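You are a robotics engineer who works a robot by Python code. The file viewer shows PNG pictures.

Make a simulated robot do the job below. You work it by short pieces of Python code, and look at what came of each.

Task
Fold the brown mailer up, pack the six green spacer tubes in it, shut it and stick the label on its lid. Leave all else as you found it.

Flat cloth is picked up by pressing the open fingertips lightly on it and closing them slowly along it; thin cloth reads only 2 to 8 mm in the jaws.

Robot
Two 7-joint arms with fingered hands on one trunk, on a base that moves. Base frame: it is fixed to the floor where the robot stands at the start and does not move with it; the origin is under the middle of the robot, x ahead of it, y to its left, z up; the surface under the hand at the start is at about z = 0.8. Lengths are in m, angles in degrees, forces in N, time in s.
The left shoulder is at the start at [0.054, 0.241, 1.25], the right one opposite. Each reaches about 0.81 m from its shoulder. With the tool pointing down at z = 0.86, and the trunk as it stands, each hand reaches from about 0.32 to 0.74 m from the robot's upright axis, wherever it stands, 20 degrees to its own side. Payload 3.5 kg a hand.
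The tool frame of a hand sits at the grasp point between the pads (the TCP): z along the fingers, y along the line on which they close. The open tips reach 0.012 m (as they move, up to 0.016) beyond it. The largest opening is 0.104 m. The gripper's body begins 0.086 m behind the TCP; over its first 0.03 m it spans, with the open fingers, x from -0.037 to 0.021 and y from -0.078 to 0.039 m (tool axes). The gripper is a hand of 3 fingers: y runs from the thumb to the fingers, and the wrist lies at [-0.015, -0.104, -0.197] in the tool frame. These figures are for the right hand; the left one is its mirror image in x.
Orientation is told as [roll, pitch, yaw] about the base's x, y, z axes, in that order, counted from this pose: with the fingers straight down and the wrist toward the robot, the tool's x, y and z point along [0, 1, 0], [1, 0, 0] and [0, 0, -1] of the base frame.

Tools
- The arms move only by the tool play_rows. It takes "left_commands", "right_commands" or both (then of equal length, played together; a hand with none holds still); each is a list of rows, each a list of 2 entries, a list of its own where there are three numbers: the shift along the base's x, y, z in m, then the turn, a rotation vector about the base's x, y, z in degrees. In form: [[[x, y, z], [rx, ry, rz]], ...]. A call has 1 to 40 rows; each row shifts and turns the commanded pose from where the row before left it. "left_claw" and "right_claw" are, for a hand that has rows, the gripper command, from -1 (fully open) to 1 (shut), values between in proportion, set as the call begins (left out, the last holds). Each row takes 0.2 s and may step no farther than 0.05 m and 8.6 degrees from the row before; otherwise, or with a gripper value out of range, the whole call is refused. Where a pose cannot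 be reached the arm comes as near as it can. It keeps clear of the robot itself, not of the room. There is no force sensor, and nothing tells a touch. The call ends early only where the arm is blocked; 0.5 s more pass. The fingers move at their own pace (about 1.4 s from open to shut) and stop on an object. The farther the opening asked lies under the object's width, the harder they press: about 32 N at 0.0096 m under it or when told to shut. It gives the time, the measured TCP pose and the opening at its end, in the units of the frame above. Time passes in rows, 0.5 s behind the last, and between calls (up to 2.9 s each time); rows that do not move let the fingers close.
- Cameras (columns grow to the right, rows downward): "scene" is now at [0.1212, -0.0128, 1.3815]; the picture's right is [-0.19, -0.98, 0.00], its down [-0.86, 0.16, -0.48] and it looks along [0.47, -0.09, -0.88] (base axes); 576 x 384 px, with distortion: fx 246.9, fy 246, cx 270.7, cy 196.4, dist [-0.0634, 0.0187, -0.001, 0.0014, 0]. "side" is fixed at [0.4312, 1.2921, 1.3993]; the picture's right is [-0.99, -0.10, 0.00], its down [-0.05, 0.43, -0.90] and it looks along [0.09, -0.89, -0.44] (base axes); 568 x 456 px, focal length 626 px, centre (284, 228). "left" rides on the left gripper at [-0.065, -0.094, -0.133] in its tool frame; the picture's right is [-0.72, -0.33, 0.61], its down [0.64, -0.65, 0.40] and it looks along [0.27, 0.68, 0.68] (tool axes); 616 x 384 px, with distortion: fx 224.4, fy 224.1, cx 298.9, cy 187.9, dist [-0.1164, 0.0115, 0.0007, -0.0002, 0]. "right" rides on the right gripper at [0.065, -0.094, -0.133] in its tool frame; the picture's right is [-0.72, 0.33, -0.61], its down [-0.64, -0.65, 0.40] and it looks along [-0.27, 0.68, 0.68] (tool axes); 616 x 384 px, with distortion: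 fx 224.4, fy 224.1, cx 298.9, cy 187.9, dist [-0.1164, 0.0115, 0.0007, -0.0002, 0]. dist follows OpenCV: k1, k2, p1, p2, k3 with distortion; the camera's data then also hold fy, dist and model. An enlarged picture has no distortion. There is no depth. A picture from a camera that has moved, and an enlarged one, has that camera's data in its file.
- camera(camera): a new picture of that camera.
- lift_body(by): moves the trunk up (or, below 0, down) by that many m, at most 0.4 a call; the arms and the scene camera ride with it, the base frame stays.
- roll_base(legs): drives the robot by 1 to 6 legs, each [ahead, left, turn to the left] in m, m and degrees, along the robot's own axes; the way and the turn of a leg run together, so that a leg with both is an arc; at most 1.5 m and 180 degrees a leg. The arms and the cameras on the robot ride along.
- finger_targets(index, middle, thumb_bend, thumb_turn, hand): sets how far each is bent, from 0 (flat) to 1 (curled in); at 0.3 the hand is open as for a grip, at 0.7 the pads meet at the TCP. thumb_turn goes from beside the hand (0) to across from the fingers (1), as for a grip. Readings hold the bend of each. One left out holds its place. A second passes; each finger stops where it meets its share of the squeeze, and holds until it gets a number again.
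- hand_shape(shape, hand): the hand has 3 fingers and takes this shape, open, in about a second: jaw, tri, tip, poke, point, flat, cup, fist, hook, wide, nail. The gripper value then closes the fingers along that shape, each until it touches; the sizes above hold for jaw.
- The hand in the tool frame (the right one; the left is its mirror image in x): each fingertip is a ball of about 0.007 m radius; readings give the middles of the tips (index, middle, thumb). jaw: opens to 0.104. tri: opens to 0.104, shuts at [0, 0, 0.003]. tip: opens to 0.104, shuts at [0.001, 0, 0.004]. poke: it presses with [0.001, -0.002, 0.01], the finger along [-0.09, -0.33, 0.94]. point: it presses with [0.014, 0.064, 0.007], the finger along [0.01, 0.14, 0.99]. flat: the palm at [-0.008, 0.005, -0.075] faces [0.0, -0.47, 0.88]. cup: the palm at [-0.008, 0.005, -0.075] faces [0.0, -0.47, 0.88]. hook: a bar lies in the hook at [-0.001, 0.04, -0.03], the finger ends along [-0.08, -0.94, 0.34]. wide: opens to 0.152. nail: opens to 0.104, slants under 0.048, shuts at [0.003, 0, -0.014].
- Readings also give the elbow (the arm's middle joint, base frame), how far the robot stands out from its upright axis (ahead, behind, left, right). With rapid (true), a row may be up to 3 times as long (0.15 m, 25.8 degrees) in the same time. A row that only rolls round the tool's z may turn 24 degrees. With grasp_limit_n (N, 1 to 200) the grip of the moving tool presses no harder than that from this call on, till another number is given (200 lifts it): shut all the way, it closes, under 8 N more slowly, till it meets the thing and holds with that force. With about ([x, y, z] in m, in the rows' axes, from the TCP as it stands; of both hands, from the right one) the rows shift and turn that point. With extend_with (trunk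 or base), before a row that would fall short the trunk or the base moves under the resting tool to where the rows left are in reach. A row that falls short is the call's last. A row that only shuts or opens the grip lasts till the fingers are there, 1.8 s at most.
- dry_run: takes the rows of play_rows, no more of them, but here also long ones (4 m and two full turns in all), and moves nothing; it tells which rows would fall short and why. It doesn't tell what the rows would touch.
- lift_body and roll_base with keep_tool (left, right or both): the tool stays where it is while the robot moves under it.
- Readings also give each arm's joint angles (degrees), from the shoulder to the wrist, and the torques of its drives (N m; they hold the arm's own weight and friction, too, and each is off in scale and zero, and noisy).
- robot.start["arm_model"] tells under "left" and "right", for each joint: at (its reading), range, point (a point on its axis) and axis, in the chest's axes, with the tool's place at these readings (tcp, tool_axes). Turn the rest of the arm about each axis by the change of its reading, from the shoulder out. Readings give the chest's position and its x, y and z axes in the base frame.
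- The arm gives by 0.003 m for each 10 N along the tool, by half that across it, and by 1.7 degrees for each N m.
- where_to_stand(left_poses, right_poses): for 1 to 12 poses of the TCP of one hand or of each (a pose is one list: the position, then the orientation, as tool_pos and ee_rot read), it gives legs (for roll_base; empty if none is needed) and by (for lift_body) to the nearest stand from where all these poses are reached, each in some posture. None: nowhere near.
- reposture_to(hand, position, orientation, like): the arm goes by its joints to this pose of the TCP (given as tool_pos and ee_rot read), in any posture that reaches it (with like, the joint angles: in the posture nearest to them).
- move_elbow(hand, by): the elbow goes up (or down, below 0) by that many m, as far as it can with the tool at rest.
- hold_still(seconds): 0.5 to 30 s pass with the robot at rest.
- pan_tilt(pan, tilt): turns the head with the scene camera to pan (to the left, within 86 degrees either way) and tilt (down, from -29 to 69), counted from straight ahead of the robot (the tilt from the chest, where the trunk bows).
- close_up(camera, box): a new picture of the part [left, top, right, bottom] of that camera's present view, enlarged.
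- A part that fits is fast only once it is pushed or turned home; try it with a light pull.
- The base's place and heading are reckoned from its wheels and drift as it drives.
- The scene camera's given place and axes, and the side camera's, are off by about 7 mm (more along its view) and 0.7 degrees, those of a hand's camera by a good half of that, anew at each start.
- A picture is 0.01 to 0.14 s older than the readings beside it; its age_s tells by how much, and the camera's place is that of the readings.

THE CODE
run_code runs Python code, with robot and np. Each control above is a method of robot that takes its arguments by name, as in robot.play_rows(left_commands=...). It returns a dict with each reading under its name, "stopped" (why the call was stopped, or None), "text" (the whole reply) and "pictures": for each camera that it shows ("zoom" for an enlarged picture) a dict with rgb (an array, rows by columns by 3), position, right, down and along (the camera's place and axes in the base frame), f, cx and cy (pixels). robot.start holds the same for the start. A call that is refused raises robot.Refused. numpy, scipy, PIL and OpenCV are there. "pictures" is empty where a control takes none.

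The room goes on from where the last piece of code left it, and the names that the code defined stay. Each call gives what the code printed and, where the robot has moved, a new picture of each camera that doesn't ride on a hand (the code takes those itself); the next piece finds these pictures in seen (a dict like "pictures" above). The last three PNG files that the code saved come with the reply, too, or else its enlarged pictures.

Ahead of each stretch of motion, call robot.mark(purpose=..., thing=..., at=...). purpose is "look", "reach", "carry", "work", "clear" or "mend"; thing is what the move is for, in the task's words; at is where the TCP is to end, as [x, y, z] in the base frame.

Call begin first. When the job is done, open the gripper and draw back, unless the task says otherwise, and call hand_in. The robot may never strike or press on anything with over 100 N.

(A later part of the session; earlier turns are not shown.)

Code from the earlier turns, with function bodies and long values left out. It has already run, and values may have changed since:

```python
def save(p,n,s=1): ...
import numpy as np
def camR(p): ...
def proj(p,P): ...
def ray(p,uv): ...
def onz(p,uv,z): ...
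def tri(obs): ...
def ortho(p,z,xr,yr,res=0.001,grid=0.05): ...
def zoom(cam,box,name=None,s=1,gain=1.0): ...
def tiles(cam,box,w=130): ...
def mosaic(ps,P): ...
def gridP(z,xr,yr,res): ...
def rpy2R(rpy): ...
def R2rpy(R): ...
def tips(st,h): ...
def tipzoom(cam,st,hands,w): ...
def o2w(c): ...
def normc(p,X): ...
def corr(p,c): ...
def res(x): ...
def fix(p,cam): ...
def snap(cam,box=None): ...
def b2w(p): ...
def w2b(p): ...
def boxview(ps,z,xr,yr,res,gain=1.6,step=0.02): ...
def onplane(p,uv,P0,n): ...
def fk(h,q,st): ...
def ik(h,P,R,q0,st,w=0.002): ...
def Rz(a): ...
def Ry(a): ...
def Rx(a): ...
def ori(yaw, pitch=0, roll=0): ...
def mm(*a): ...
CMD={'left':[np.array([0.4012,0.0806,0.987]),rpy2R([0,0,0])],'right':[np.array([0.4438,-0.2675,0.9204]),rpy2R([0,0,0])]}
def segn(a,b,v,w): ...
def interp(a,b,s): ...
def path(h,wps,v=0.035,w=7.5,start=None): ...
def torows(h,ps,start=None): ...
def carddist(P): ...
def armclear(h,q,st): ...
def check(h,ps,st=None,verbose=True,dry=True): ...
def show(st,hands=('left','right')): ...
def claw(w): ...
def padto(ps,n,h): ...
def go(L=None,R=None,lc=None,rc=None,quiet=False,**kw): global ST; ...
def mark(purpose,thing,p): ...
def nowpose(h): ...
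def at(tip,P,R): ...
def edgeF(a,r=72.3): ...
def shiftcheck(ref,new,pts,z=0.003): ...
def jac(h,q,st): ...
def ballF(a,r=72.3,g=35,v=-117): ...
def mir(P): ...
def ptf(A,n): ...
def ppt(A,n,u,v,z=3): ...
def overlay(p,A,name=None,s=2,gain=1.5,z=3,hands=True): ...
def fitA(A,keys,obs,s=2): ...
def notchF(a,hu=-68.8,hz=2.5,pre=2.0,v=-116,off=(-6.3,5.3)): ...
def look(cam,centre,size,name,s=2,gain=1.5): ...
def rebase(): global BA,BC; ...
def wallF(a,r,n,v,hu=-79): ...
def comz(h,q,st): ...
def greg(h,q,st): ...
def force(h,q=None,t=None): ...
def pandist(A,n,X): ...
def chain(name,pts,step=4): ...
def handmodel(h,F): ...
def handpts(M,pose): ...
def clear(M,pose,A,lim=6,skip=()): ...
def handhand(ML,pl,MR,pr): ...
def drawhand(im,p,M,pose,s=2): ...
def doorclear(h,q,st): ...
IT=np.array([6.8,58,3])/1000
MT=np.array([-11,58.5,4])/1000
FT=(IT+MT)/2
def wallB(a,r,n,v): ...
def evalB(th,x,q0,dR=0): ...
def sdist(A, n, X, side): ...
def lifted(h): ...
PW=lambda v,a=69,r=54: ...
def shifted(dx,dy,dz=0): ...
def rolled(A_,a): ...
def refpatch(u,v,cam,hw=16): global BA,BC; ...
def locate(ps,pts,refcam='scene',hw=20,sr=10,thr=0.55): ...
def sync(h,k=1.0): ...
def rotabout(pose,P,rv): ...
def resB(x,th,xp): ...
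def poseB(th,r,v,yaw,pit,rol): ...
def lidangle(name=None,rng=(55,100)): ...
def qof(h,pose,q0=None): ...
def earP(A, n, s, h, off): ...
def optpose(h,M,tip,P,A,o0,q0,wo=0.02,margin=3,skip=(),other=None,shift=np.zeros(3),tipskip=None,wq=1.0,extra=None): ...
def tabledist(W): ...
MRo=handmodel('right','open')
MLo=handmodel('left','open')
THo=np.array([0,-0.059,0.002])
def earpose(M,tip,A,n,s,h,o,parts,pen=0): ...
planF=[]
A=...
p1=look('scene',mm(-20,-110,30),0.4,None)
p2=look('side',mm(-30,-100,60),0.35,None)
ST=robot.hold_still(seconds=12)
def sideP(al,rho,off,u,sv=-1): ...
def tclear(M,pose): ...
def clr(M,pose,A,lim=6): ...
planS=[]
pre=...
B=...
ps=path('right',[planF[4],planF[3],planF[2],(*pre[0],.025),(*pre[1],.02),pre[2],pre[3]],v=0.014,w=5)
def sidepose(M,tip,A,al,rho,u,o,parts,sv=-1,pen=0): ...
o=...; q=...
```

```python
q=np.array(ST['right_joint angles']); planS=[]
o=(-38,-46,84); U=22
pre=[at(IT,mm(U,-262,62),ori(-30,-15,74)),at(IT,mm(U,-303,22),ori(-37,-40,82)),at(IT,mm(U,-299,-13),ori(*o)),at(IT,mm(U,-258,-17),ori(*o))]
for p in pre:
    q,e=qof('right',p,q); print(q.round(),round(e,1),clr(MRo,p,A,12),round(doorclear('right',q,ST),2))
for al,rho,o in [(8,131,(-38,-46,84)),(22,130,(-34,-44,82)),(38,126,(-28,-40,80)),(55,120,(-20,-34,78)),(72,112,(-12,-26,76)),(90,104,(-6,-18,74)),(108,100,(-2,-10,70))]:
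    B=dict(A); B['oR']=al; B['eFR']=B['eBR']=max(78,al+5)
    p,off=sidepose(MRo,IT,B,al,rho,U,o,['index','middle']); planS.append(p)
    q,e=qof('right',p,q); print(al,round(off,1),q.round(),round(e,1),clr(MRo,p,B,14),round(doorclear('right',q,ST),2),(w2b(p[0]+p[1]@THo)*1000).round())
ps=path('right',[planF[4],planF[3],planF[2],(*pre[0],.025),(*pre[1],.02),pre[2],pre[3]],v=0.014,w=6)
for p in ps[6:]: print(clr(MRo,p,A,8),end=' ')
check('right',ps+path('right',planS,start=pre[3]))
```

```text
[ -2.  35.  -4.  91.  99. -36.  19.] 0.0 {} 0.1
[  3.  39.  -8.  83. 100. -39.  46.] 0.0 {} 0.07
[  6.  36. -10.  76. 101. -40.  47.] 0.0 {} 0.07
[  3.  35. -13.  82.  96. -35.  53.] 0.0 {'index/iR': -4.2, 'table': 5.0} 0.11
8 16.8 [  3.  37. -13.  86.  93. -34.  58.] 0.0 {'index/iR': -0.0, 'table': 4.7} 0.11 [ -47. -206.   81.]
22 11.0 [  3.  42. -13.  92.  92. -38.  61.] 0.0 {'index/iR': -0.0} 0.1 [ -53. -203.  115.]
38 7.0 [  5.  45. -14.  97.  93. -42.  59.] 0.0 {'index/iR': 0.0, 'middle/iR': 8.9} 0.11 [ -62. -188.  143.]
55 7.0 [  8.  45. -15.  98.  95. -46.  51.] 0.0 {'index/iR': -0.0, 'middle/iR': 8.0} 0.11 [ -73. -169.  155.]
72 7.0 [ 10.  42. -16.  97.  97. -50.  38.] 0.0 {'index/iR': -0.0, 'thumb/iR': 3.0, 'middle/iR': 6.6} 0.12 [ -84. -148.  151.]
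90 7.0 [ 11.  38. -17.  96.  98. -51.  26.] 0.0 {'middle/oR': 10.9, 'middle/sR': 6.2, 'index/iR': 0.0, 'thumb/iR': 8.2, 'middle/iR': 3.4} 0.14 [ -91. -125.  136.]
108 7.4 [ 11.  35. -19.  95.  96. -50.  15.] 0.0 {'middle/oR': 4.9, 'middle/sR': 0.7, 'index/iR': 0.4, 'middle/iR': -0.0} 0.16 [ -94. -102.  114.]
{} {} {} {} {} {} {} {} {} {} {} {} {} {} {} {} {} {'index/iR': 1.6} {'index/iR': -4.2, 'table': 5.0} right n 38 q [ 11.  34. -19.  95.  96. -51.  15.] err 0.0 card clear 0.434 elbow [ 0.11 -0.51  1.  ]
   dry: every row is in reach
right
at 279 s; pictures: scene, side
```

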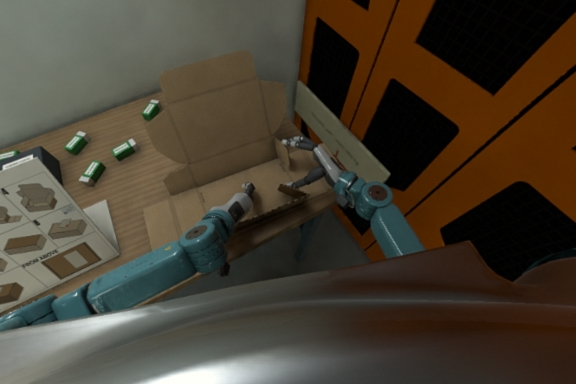

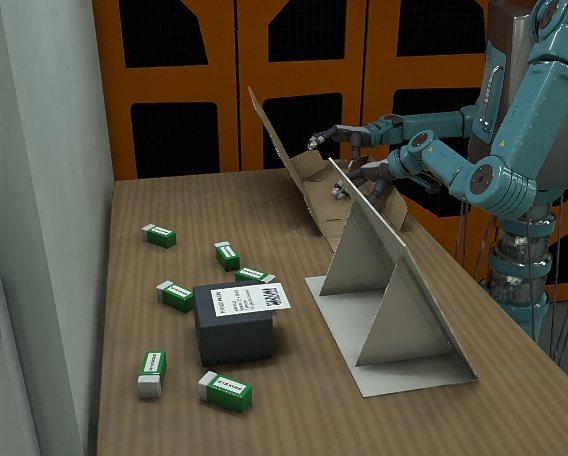

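```python
U=10; o=(-38,-46,84)
pre=[at(IT,mm(U+8,-262,62),ori(-30,-15,74)),at(IT,mm(U,-302,22),ori(-37,-40,82)),at(IT,mm(U,-299,-14),ori(*o)),at(IT,mm(U,-263,-17),ori(*o))]
planS=[]
for al,rho,o in [(8,134,(-38,-46,84)),(22,130,(-34,-44,82)),(38,126,(-28,-40,80)),(55,120,(-20,-34,78)),(72,112,(-12,-26,76)),(90,104,(-6,-18,74)),(108,100,(-2,-10,70))]:
    B=dict(A); B['oR']=al; B['eFR']=B['eBR']=max(78,al+5)
    p,off=sidepose(MRo,IT,B,al,rho,U,o,['index','middle']); planS.append(p)
ps=path('right',[planF[4],planF[3],planF[2],(*pre[0],.025),(*pre[1],.02),pre[2],pre[3]],v=0.014,w=6)
check('right',ps)
mark('reach','right side flap of the mailer',ps[-1][0])
go(R=ps,quiet=True)
ps=path('right',planS[:2],v=0.012,w=5)
mark('work','right side flap of the mailer',planS[-1][0])
go(R=ps)
B=dict(A); B['oR']=22
p1=look('scene',mm(0,-170,30),0.4,None); overlay(p1,B,'a.png')
p2=look('side',mm(0,-150,60),0.35,None); overlay(p2,B,'b.png')
```

```text
right n 25 q [  1.  35. -11.  83.  97. -36.  51.] err 0.0 card clear 0.434 elbow [ 0.06 -0.52  1.  ]
   dry: every row is in reach
right 
right tcp(box) [ -30.4 -229.    73.8] dev [ 0.  -0.9 -0.5] rotdev [-0.   0.1 -0.2] w 0.1014 jaw [0.3, 0.3, 0.3, 0.97]
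    tips(box) [[9.1, -252.8, 36.0], [-0.8, -247.0, 24.1], [-64.6, -203.1, 115.1]] q [0.8, 42.8, -12.2, 93.9, 92.8, -37.1, 61.2]
at 292 s; pictures: scene, side, a.png, b.png
```

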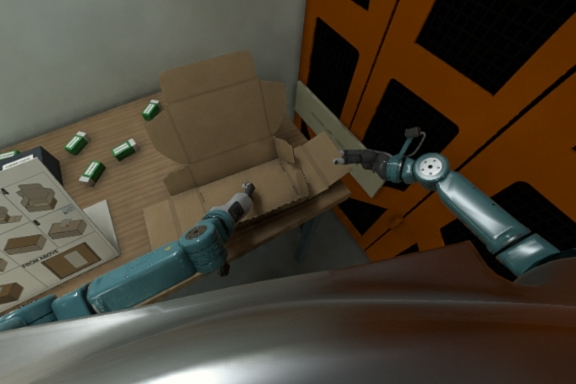

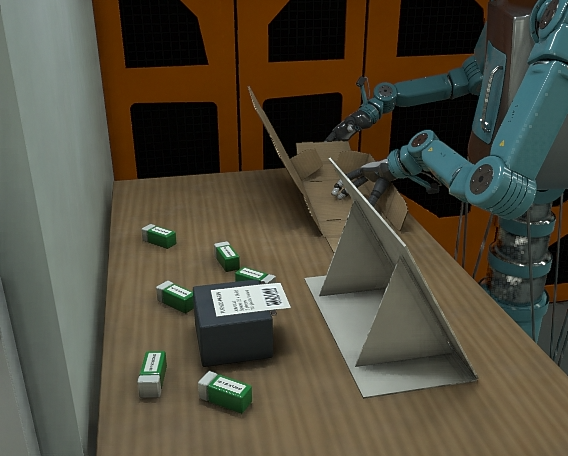

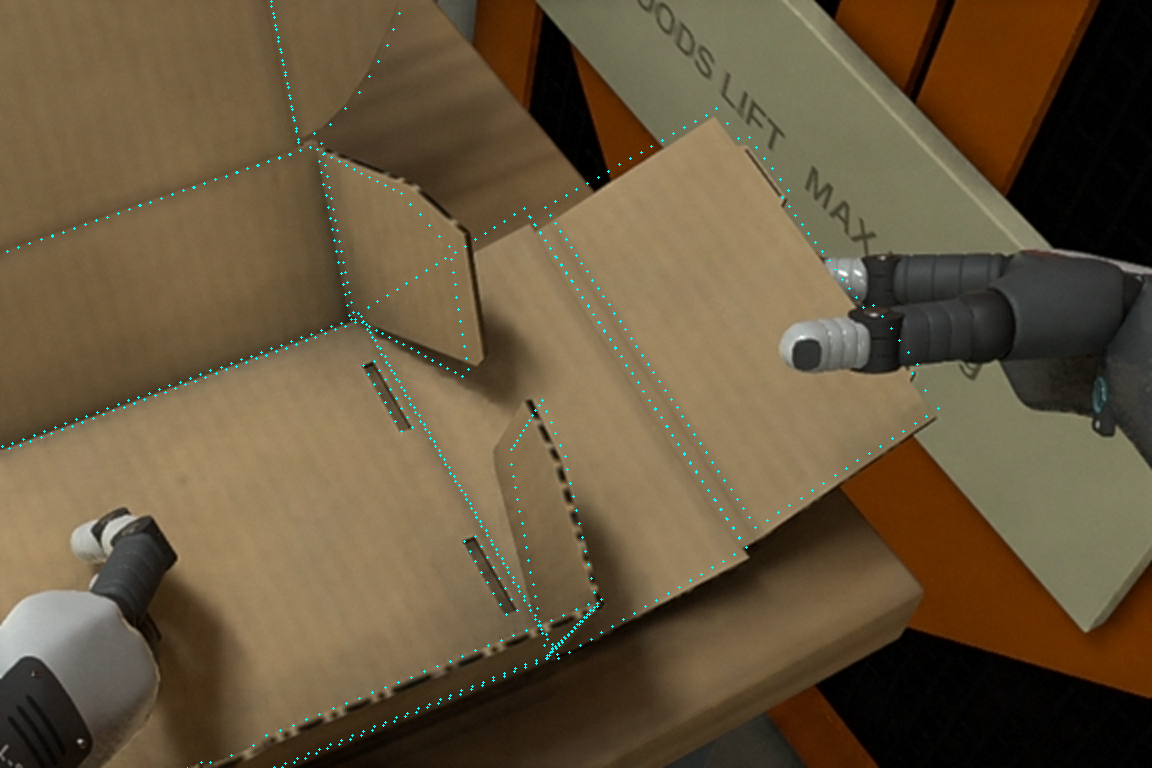

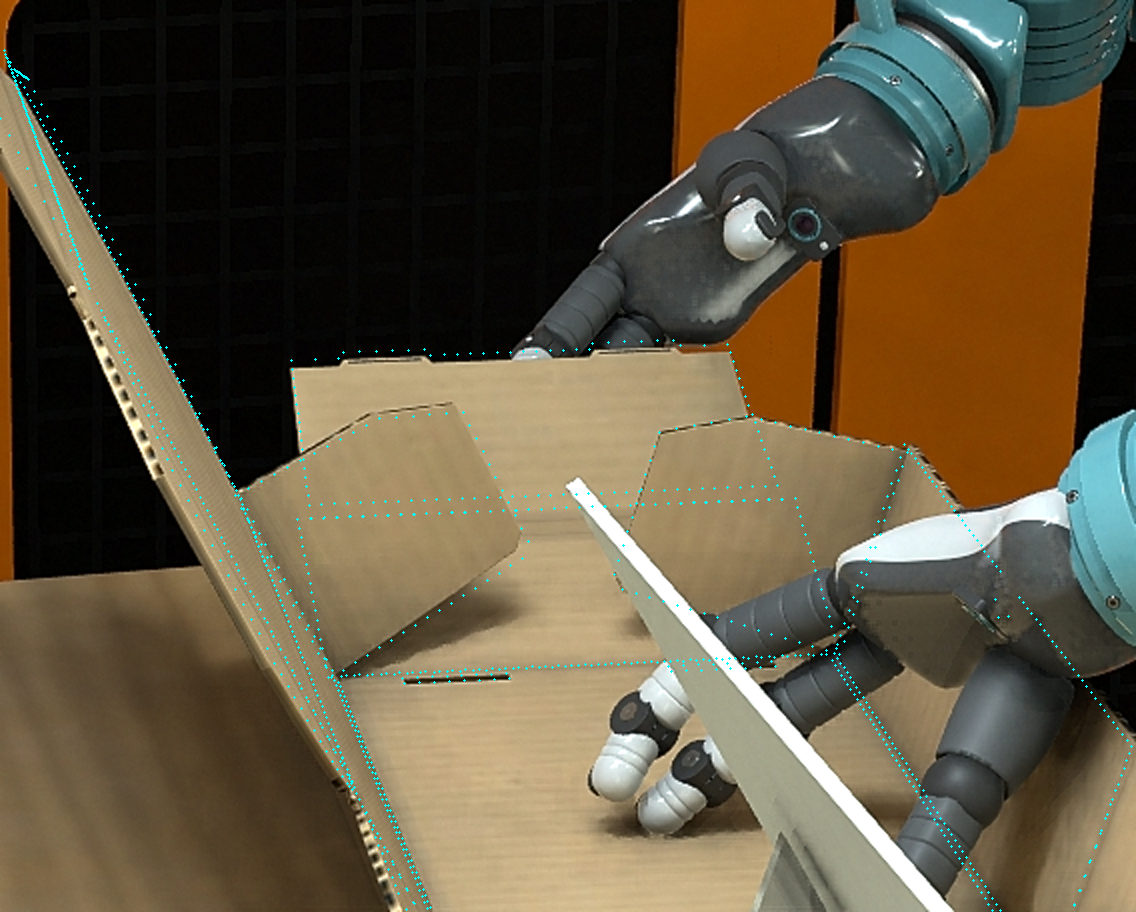

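```python
ps=path('right',planS[2:6],v=0.016,w=5)
check('right',ps)
go(R=ps)
print(force('right'),force('left'))
B=dict(A); B.update(oR=84,sR=6,iR=6,eBR=88,eFR=88)
p1=look('scene',mm(0,-130,50),0.45,None); overlay(p1,B,'a.png')
p2=look('side',mm(0,-130,80),0.35,None); overlay(p2,B,'b.png')
pr=snap('right'); overlay(pr,B,'c.png')
```

```text
right n 12 q [  8.  39. -16.  98.  98. -50.  26.] err 0.0 card clear 0.473 elbow [ 0.09 -0.53  1.01]
   dry: every row is in reach
right 
right tcp(box) [ -45.2 -133.6  119.6] dev [ 1.9 -0.9  1.6] rotdev [ 0.  -0.2 -0.1] w 0.1009 jaw [0.36, 0.3, 0.3, 0.97]
    tips(box) [[3.4, -132.5, 108.1], [7.4, -139.2, 90.2], [-101.5, -125.4, 137.3]] q [8.6, 39.0, -15.9, 98.2, 97.9, -50.5, 25.6]
[ 1.8  2.4 -1.4] [ -2.1   5.1 -14.6]
at 301 s; pictures: scene, side, a.png, b.png, c.png
```

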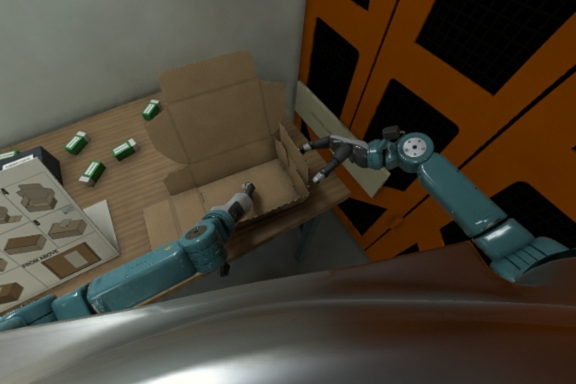

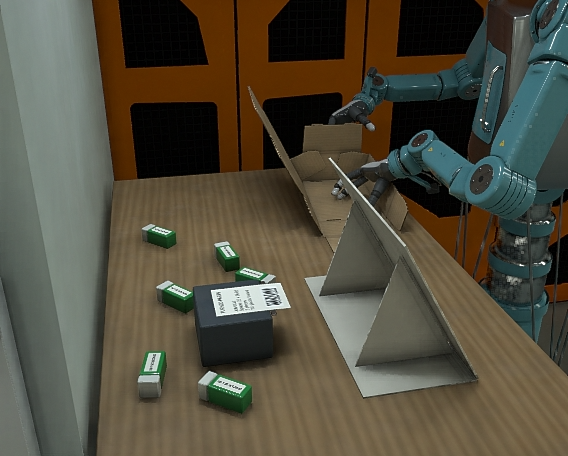

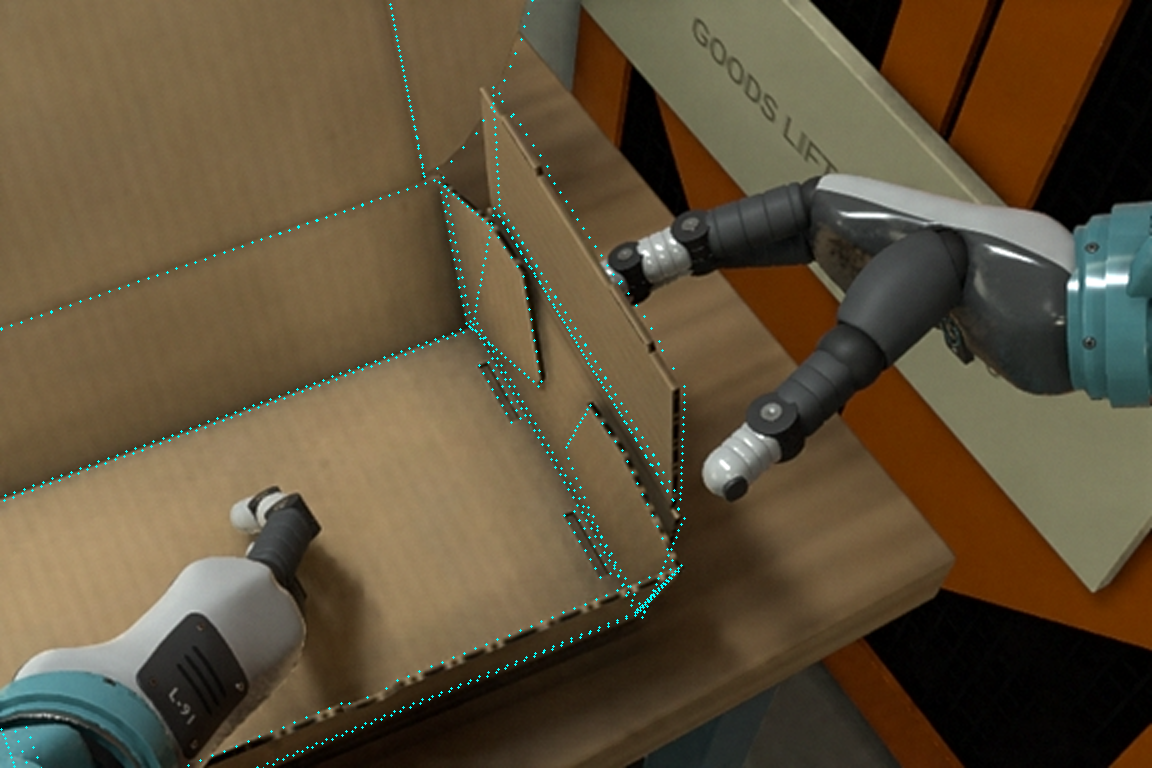

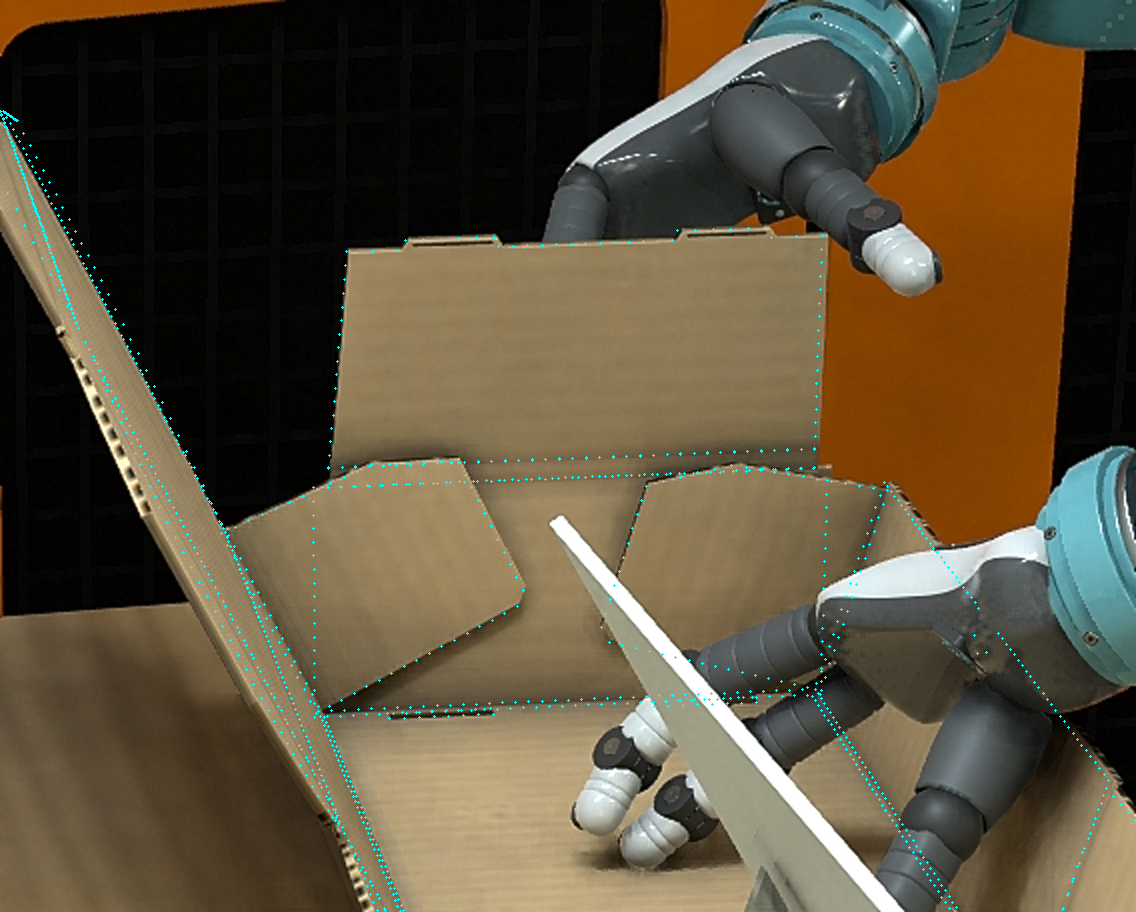

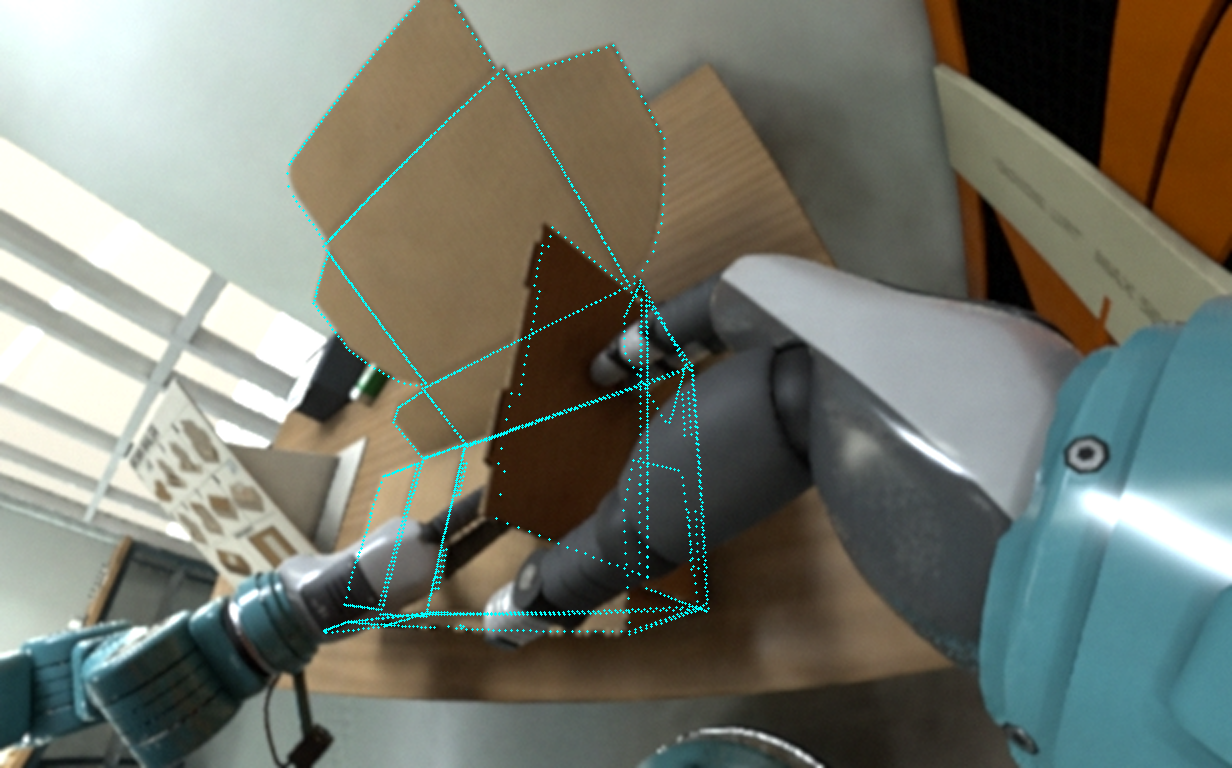

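```python
B=dict(A); B.update(oR=104,sR=3,iR=3)
p,off=sidepose(MRo,IT,B,104,90,10,(-3,-14,72),['index','middle'],pen=1)
print(clr(MRo,p,B,10))
ps=path('right',[p],v=0.010,w=4)
go(R=ps)
print(force('right'),force('left'))
B.update(oR=100,eBR=112,eFR=128)
p1=look('scene',mm(0,-110,50),0.45,None); overlay(p1,B,'a.png')
p2=look('side',mm(0,-130,80),0.35,None); overlay(p2,B,'b.png')
```

```text
{'middle/oR': -1.0, 'index/sR': 5.4, 'middle/sR': -1.0, 'index/iR': 0.3, 'middle/iR': 2.4}
right tcp(box) [ -45.1 -116.7  100.9] dev [ 2.7 -3.9  1.6] rotdev [ 0.2 -0.6 -0.4] w 0.1008 jaw [0.37, 0.3, 0.33, 0.97]
    tips(box) [[3.6, -113.3, 93.2], [10.3, -119.5, 76.1], [-102.9, -111.2, 114.1]] q [9.2, 35.7, -17.6, 95.5, 97.4, -50.6, 17.2]
[ 1.2  5.6 -4.2] [ -2.3   3.8 -14.4]
at 307 s; pictures: scene, side, a.png, b.png
```

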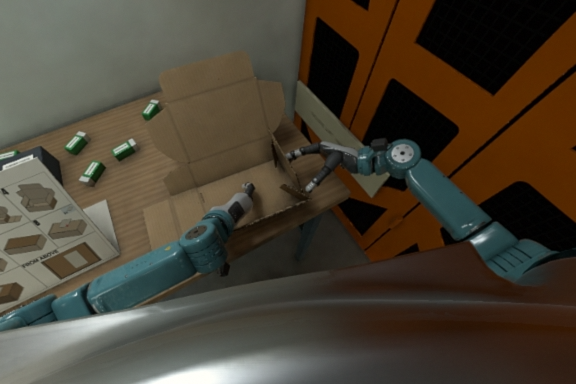

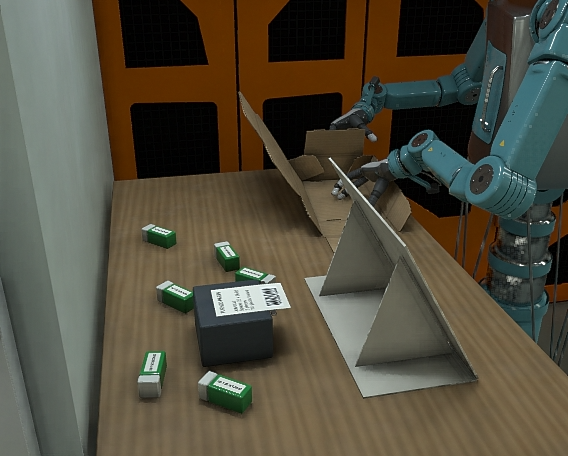

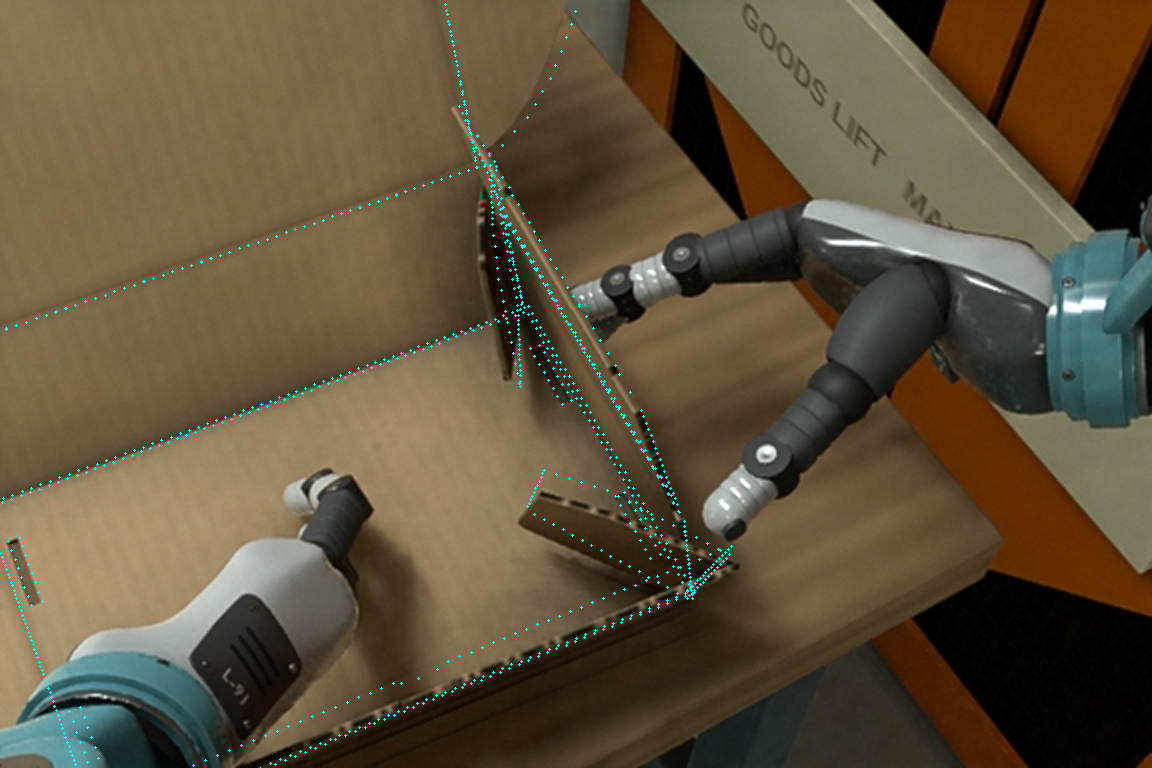

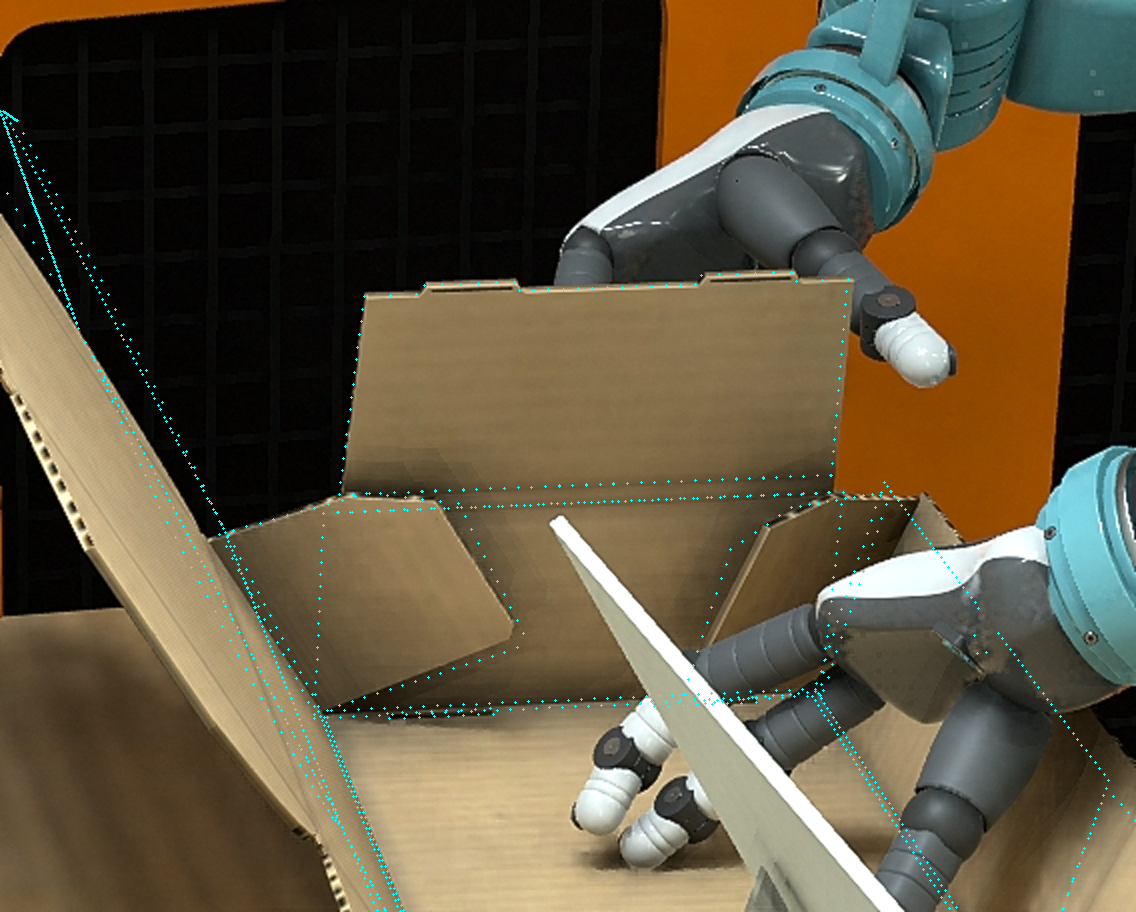

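```python
A.update(F=68,B=58,eFL=-15,eBR=75,eFR=80,oR=44,sR=3,iR=3)
MT_L=MT*[-1,1,1]; FT_L=FT*[-1,1,1]; IT_L=IT*[-1,1,1]
def cardclear(M,pose): return round(float((carddist(b2w(handpts(M,pose)/1000))*1000-M[2]).min()))
# right hand
wp=[]
for al,rho,o in [(86,104,(-6,-18,74)),(68,120,(-12,-24,76)),(52,136,(-18,-28,76)),(41,152,(-18,-26,72))]:
    p,off=sidepose(MRo,IT,A,al,rho,10,o,['index','middle']); wp.append((*p,0.018))
wp.append((*at(IT,mm(12,-262,128),ori(-10,-20,64)),0.02))
wp.append((mm(-15,-190,165),ori(25,-5,42)))
wp.append((mm(-5,-80,130),ori(70,0,12)))
Rhold=(mm(0,-31,14),ori(90,0.5,0))
wp.append((Rhold[0]+[0,0,.035],Rhold[1]))
psR=path('right',wp,v=0.03,w=7.5)
for i,p in enumerate(psR): 
    if i>9: print(i,clr(MRo,p,A,10),end=' ')
print(); print(clr(MRo,Rhold,A,12))
q=check('right',psR+[Rhold]); 
qq=np.array(ST['right_joint angles']); dc=[]
for p in psR: qq,e=qof('right',p,qq); dc.append(round(doorclear('right',qq,ST),2))
print(dc)
# left hand: front ear with the thumb
ql=np.array(ST['left_joint angles'])
for o in [(30,18,-62),(15,18,-62),(5,15,-62),(-10,12,-55),(-20,5,-45)]:
    B=dict(A); pose=earpose(MLo,THo,B,'eFL',44,36,o,['thumb']); q,e=qof('left',pose,ql)
    w=w2b(pose[0]+pose[1]@np.array([.015,-.104,-.197]))*1000
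    print(o,q.round(),round(e,1),clr(MLo,pose,B,8),cardclear(MLo,pose),w.round())
    print('   ',robot.dry_run(left_commands=torows('left',[(CMD['left'][0]+[0,0,.1],CMD['left'][1]),(pose[0]+[0,0,.05],pose[1]),pose]))['text'].split('fingertips at')[0][:260])
```

```text
10 {} 11 {} 12 {'middle/iR': 9.0} 13 {} 14 {} 15 {} 16 {} 17 {} 18 {} 19 {} 20 {} 21 {} 22 {} 23 {} 24 {} 25 {} 26 {} 27 {} 28 {} 
{'index/base': 1.5, 'thumb/base': 0.3, 'middle/base': 0.5, 'table': 3.3}
right n 30 q [ 46.  16. -52.  71.  75. -74. -70.] err 0.0 card clear 0.302 elbow [ 0.26 -0.41  1.04]
   dry: every row is in reach
right 
[np.float64(0.15), np.float64(0.14), np.float64(0.13), np.float64(0.12), np.float64(0.11), np.float64(0.1), np.float64(0.08), np.float64(0.07), np.float64(0.05), np.float64(0.03), np.float64(0.03), np.float64(0.04), np.float64(0.05), np.float64(0.05), np.float64(0.06), np.float64(0.08), np.float64(0.09), np.float64(0.1), np.float64(0.12), np.float64(0.14), np.float64(0.15), np.float64(0.15), np.float64(0.16), np.float64(0.17), np.float64(0.17), np.float64(0.18), np.float64(0.19), np.float64(0.2), np.float64(0.21)]
(30, 18, -62) [-38.  -1.  -7. 112.  15.  11.  40.] 0.0 {'thumb/eFL': -0.0} 98 [-265.  286.   88.]
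    every row is in reach
left 
(15, 18, -62) [-32.  17. -13. 111.  18.  10.  47.] 0.0 {'thumb/eFL': -0.0} 106 [-236.  318.   85.]
    every row is in reach
left 
(5, 15, -62) [-26.  29. -21. 110.  21.   9.  52.] 0.0 {'thumb/eFL': -0.0} 107 [-210.  333.   85.]
    every row is in reach
left 
(-10, 12, -55) [-16.  41. -32. 112.  23.   0.  56.] 0.0 {'thumb/eFL': -0.2, 'table': 7.0} 115 [-177.  334.  105.]
    every row is in reach
left 
(-20, 5, -45) [ -5.  46. -41. 116.  23. -17.  58.] 0.0 {'middle/base': 2.0, 'thumb/eFL': -1.7, 'middle/oL': 5.8, 'table': 5.0} 123 [-153.  312.  137.]
    every row is in reach
left
at 314 s; pictures: scene, side
```

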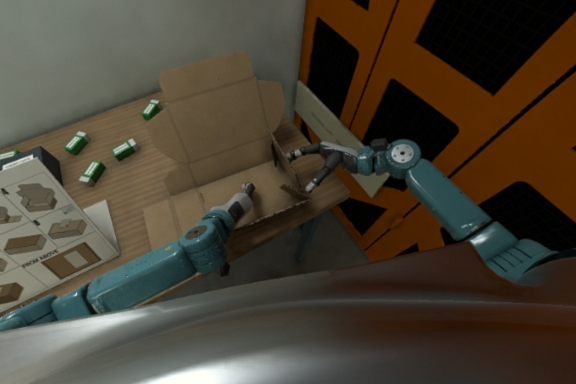

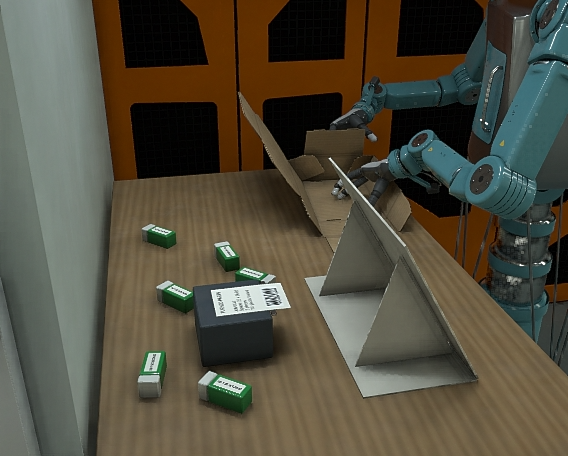

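```python
wp=[]
for al,rho,o in [(86,104,(-8,-18,74)),(68,120,(-18,-24,76)),(52,136,(-28,-30,76)),(41,152,(-32,-30,72))]:
    p,off=sidepose(MRo,IT,A,al,rho,10,o,['index','middle']); wp.append((*p,0.018))
wp.append((*at(IT,mm(12,-260,132),ori(-26,-24,62)),0.02))
wp.append((mm(-15,-185,170),ori(15,-8,40)))
wp.append((mm(-5,-80,135),ori(66,0,12)))
wp.append((Rhold[0]+[0,0,.035],Rhold[1]))
psR=path('right',wp,v=0.03,w=7.8)
qq=np.array(ST['right_joint angles']); dc=[]
for i,p in enumerate(psR):
    qq,e=qof('right',p,qq); dc.append(round(float(doorclear('right',qq,ST)),2))
    if i>9: print(i,clr(MRo,p,A,10),end=' ')
print(dc)
oL=(15,18,-62)
Lw=[(CMD['left'][0]+[0,0,.03],CMD['left'][1],.015),(mm(-15,85,95),ori(-55,5,15)),(mm(-45,150,125),ori(-15,12,-35)),at(THo,mm(-135,168,88),ori(*oL))]
psL=[tuple(CMD['left'])]*10+path('left',Lw,v=0.03,w=7.8)
n=max(len(psL),len(psR)); print(len(psL),len(psR))
psL+= [psL[-1]]*(n-len(psL)); psR+=[psR[-1]]*(n-len(psR))
print([ (i,clr(MLo,p,A,8)) for i,p in enumerate(psL) if i>11 and clr(MLo,p,A,8)])
print([handhand(MLo,a,MRo,b) for a,b in zip(psL,psR)])
check('left',psL); check('right',psR)
```

```text
10 {} 11 {} 12 {} 13 {} 14 {} 15 {} 16 {} 17 {} 18 {} 19 {} 20 {} 21 {} 22 {} 23 {} 24 {} 25 {} 26 {} 27 {} 28 {} [0.15, 0.14, 0.14, 0.14, 0.13, 0.13, 0.12, 0.12, 0.1, 0.08, 0.08, 0.08, 0.08, 0.09, 0.09, 0.1, 0.11, 0.12, 0.13, 0.13, 0.14, 0.15, 0.15, 0.16, 0.17, 0.18, 0.19, 0.2, 0.21]
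30 29
[]
[120.9, 135.5, 152.5, 168.7, 178.5, 188.6, 197.9, 207.3, 224.2, 241.7, 233.0, 225.4, 221.6, 211.9, 203.1, 195.2, 188.4, 183.8, 174.9, 165.6, 157.5, 150.7, 145.2, 141.2, 138.5, 139.3, 139.5, 139.9, 142.7, 156.1]
left n 30 q [-40.  17.  -9. 127.   9.   1.  55.] err 0.0 card clear 0.127 elbow [-0.13  0.22  1.03]
   dry: every row is in reach
left 
right n 30 q [ 48.  18. -52.  77.  76. -77. -65.] err 0.0 card clear 0.303 elbow [ 0.26 -0.42  1.05]
   dry: every row is in reach
right
at 318 s; pictures: scene, side
```

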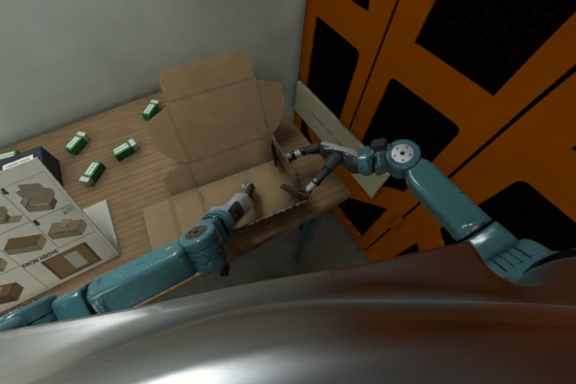

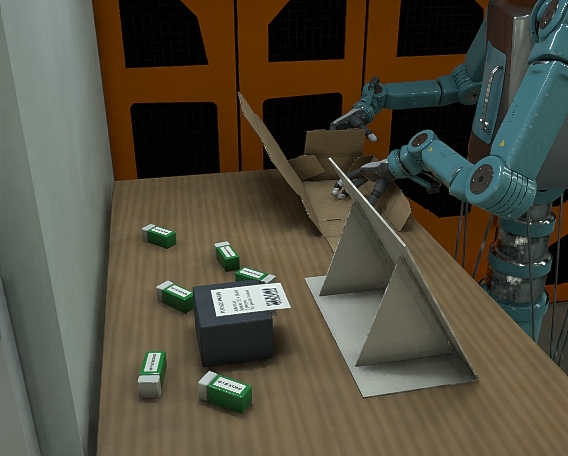

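```python
Rpress=(mm(0,-31,4),Rhold[1])
tail=path('right',[(Rhold[0]+[0,0,.006],Rhold[1],.016),(*Rpress,.006)],start=psR[-1])
psR2=psR[:29]+tail
mark('reach','front left ear of the mailer',psL[-1][0])
go(L=psL,R=psR2,grasp_limit_n=20)
print(force('right'),force('left'))
p1=look('scene',mm(0,0,30),0.62,None); overlay(p1,A,'a.png')
p2=look('side',mm(0,0,60),0.4,None); overlay(p2,A,'b.png')
pl=snap('left'); overlay(pl,A,'c.png')
```

```text
left tcp(box) [-83.7 184.8 107.1] dev [-2.1  0.7 -0. ] rotdev [0.  0.  0.1] w 0.0979 jaw [0.3, 0.3, 0.35, 0.97]
    tips(box) [[-30.6, 194.4, 129.1], [-25.2, 202.3, 115.0], [-137.3, 168.7, 88.3]] q [-41.0, 16.8, -8.5, 127.7, 6.1, 0.7, 57.5]
right tcp(box) [  1.2 -30.   13.8] dev [1.2 1.  9.8] rotdev [ 1.7  0.1 -0.2] w 0.0988 jaw [0.3, 0.3, 0.34, 0.97]
    tips(box) [[-4.7, 29.2, 13.4], [11.8, 29.1, 12.7], [1.4, -89.8, 10.4]] q [46.0, 16.3, -52.5, 69.9, 77.0, -72.7, -71.7]
[  1.    2.9 -19. ] [11.7 -4.7 -3.9]
at 331 s; pictures: scene, side, a.png, b.png, c.png
```

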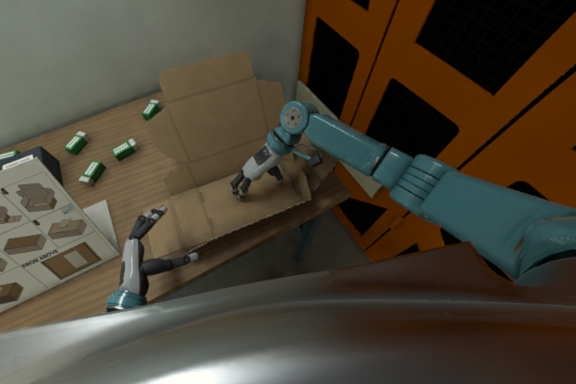

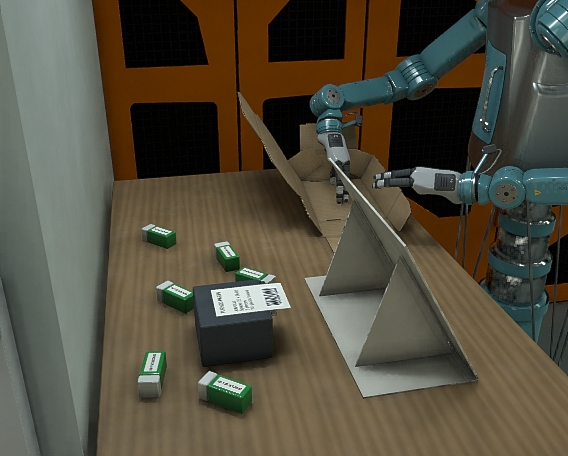

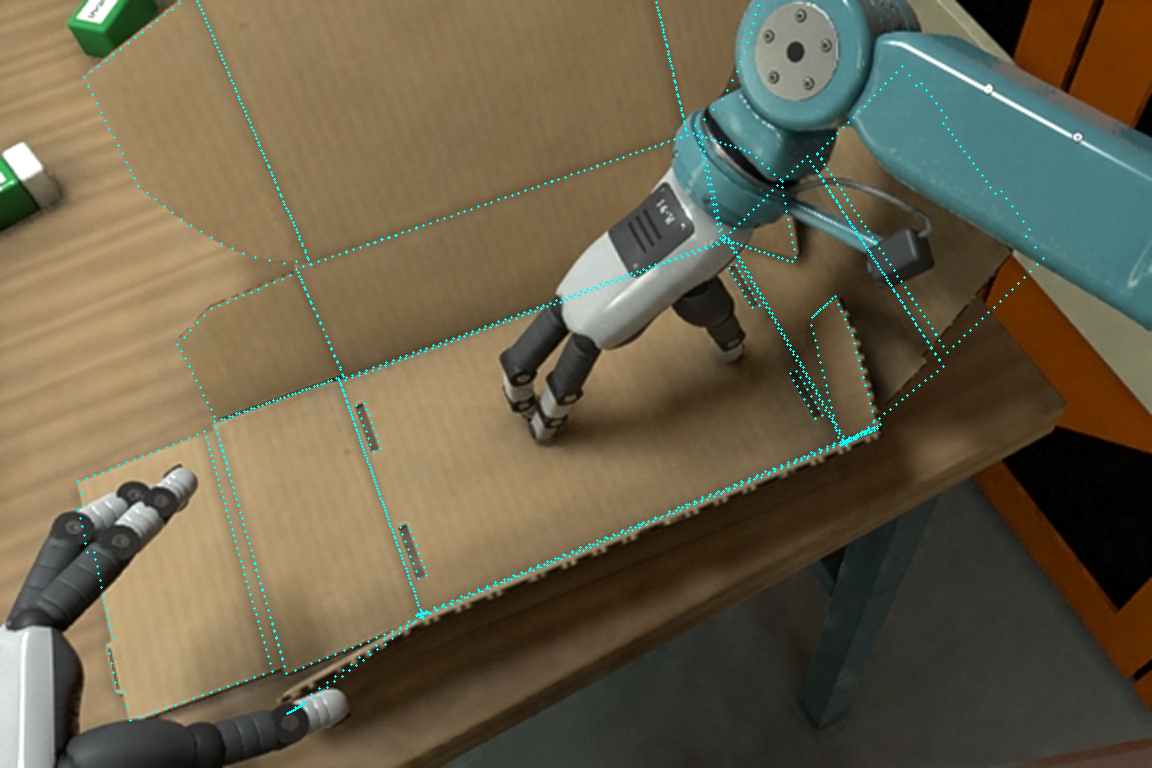

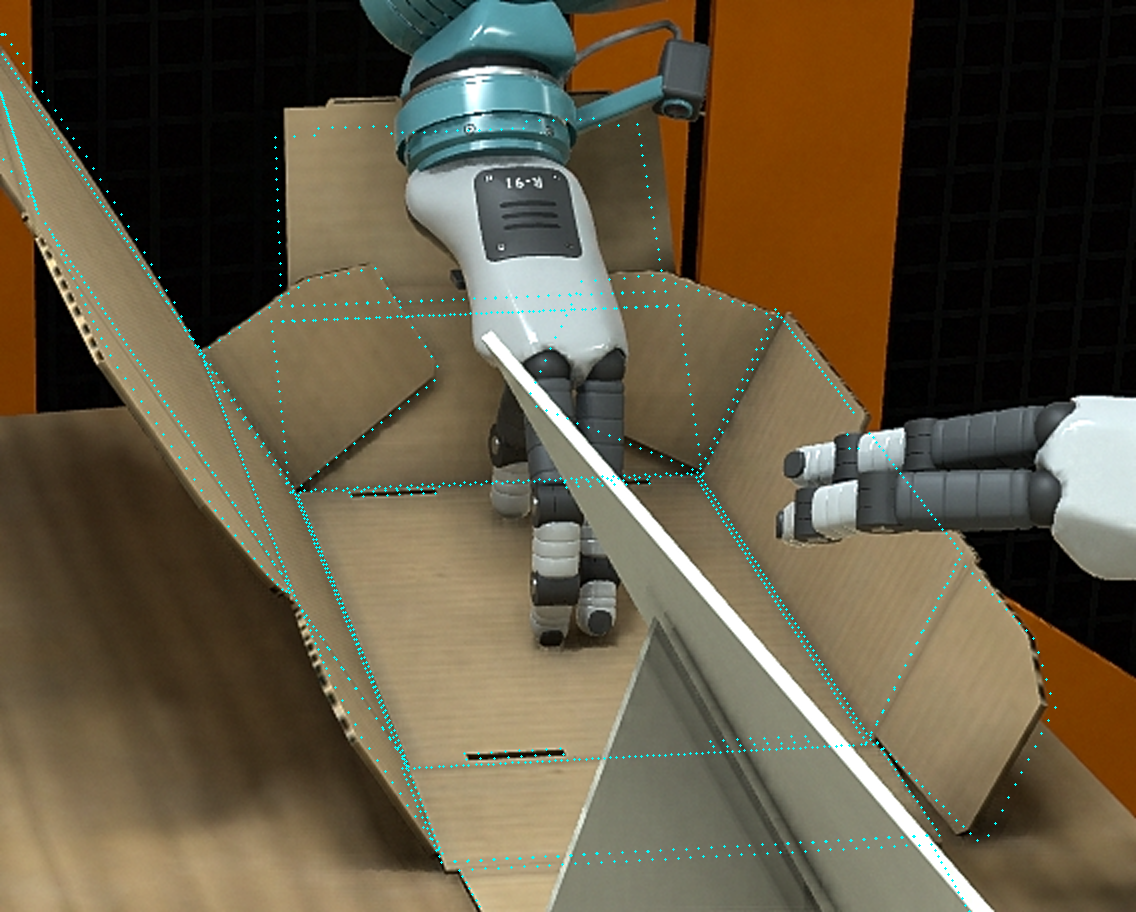

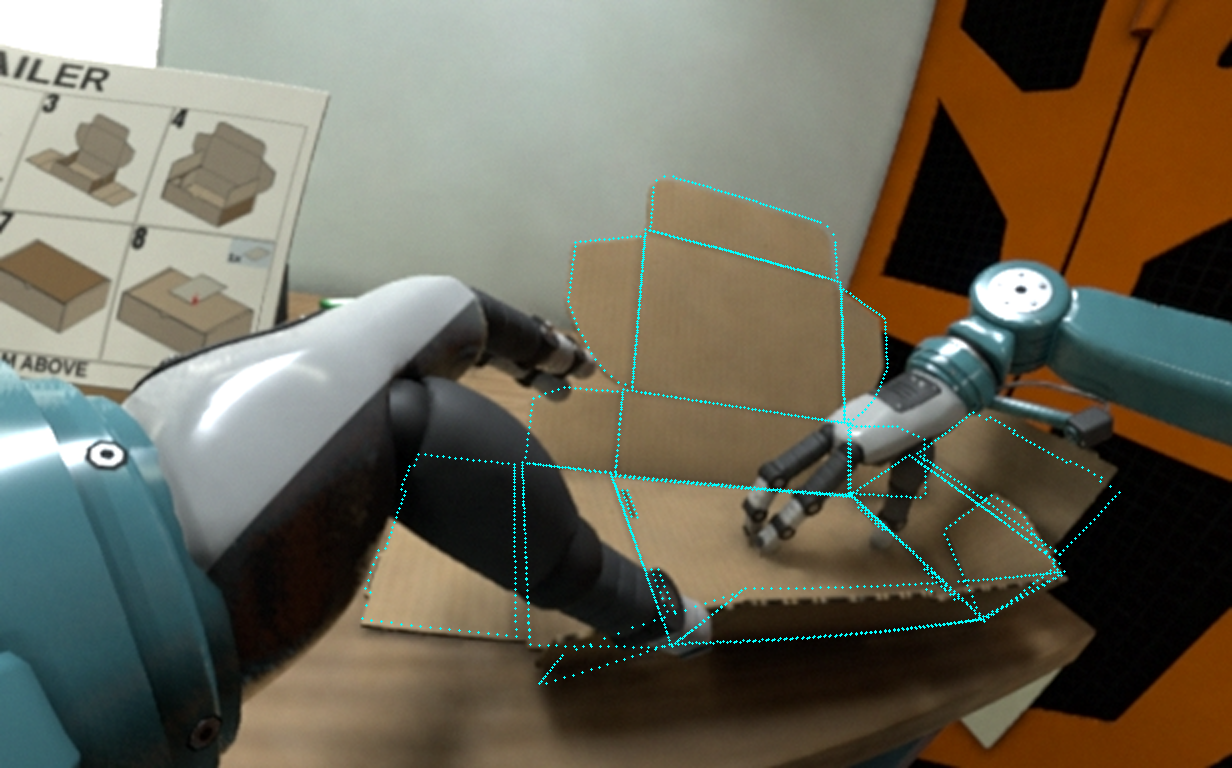

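```python
A.update(F=65,B=57,eFL=-7,oR=52,sR=3,iR=3)
Ract=(mm(1,-30,14),Rhold[1])
planFL=[]; q=np.array(ST['left_joint angles']); B=dict(A)
for phi,s,h,o in [(-13,44,38,(15,18,-62)),(20,48,36,(15,18,-62)),(55,53,32,(14,18,-62)),(85,55,26,(12,18,-62)),(118,55,21,(10,18,-62)),(152,55,20,(8,18,-62))]:
    B['eFL']=phi
    pose=earpose(MLo,THo,B,'eFL',s,h,o,['thumb']); q,e=qof('left',pose,q)
    planFL.append(pose); print(phi,q.round(),round(e,1),clr(MLo,pose,B,lim=10),(w2b(pose[0]+pose[1]@THo)*1000).round(),cardclear(MLo,pose),handhand(MLo,pose,MRo,Ract))
ps=path('left',[(*at(THo,mm(-131,166,55),ori(*oL)),.018)]+planFL,v=0.014,w=4)
print([clr(MLo,p,A,6) for p in ps[:4]])
check('left',ps)
```

```text
-13 [-33.  16. -12. 111.   6.  10.  58.] 0.0 {'thumb/eFL': -0.0} [-123.  160.   23.] 105 140.8
20 [-29.  19. -11. 113.   8.   5.  60.] 0.0 {'thumb/eFL': -0.0} [-88. 171.  37.] 83 149.8
55 [-23.  20. -12. 112.   9.   0.  61.] 0.0 {'thumb/eFL': -0.0} [-58. 161.  46.] 84 129.8
85 [-17.  20. -15. 109.   9.  -2.  61.] 0.0 {'thumb/eFL': -0.0} [-41. 137.  48.] 97 100.9
118 [-13.  17. -19. 106.   8.  -3.  60.] 0.0 {'thumb/eFL': 0.0} [-40. 105.  43.] 111 73.0
152 [-13.  14. -22. 104.   6.  -2.  58.] 0.0 {'thumb/eFL': 0.0} [-56.  78.  34.] 130 57.3
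[{}, {}, {}, {}]
left n 20 q [-13.  14. -22. 104.   6.  -2.  58.] err 0.0 card clear 0.080 elbow [-0.01  0.2   0.96]
   dry: every row is in reach
left
at 334 s; pictures: scene, side
```

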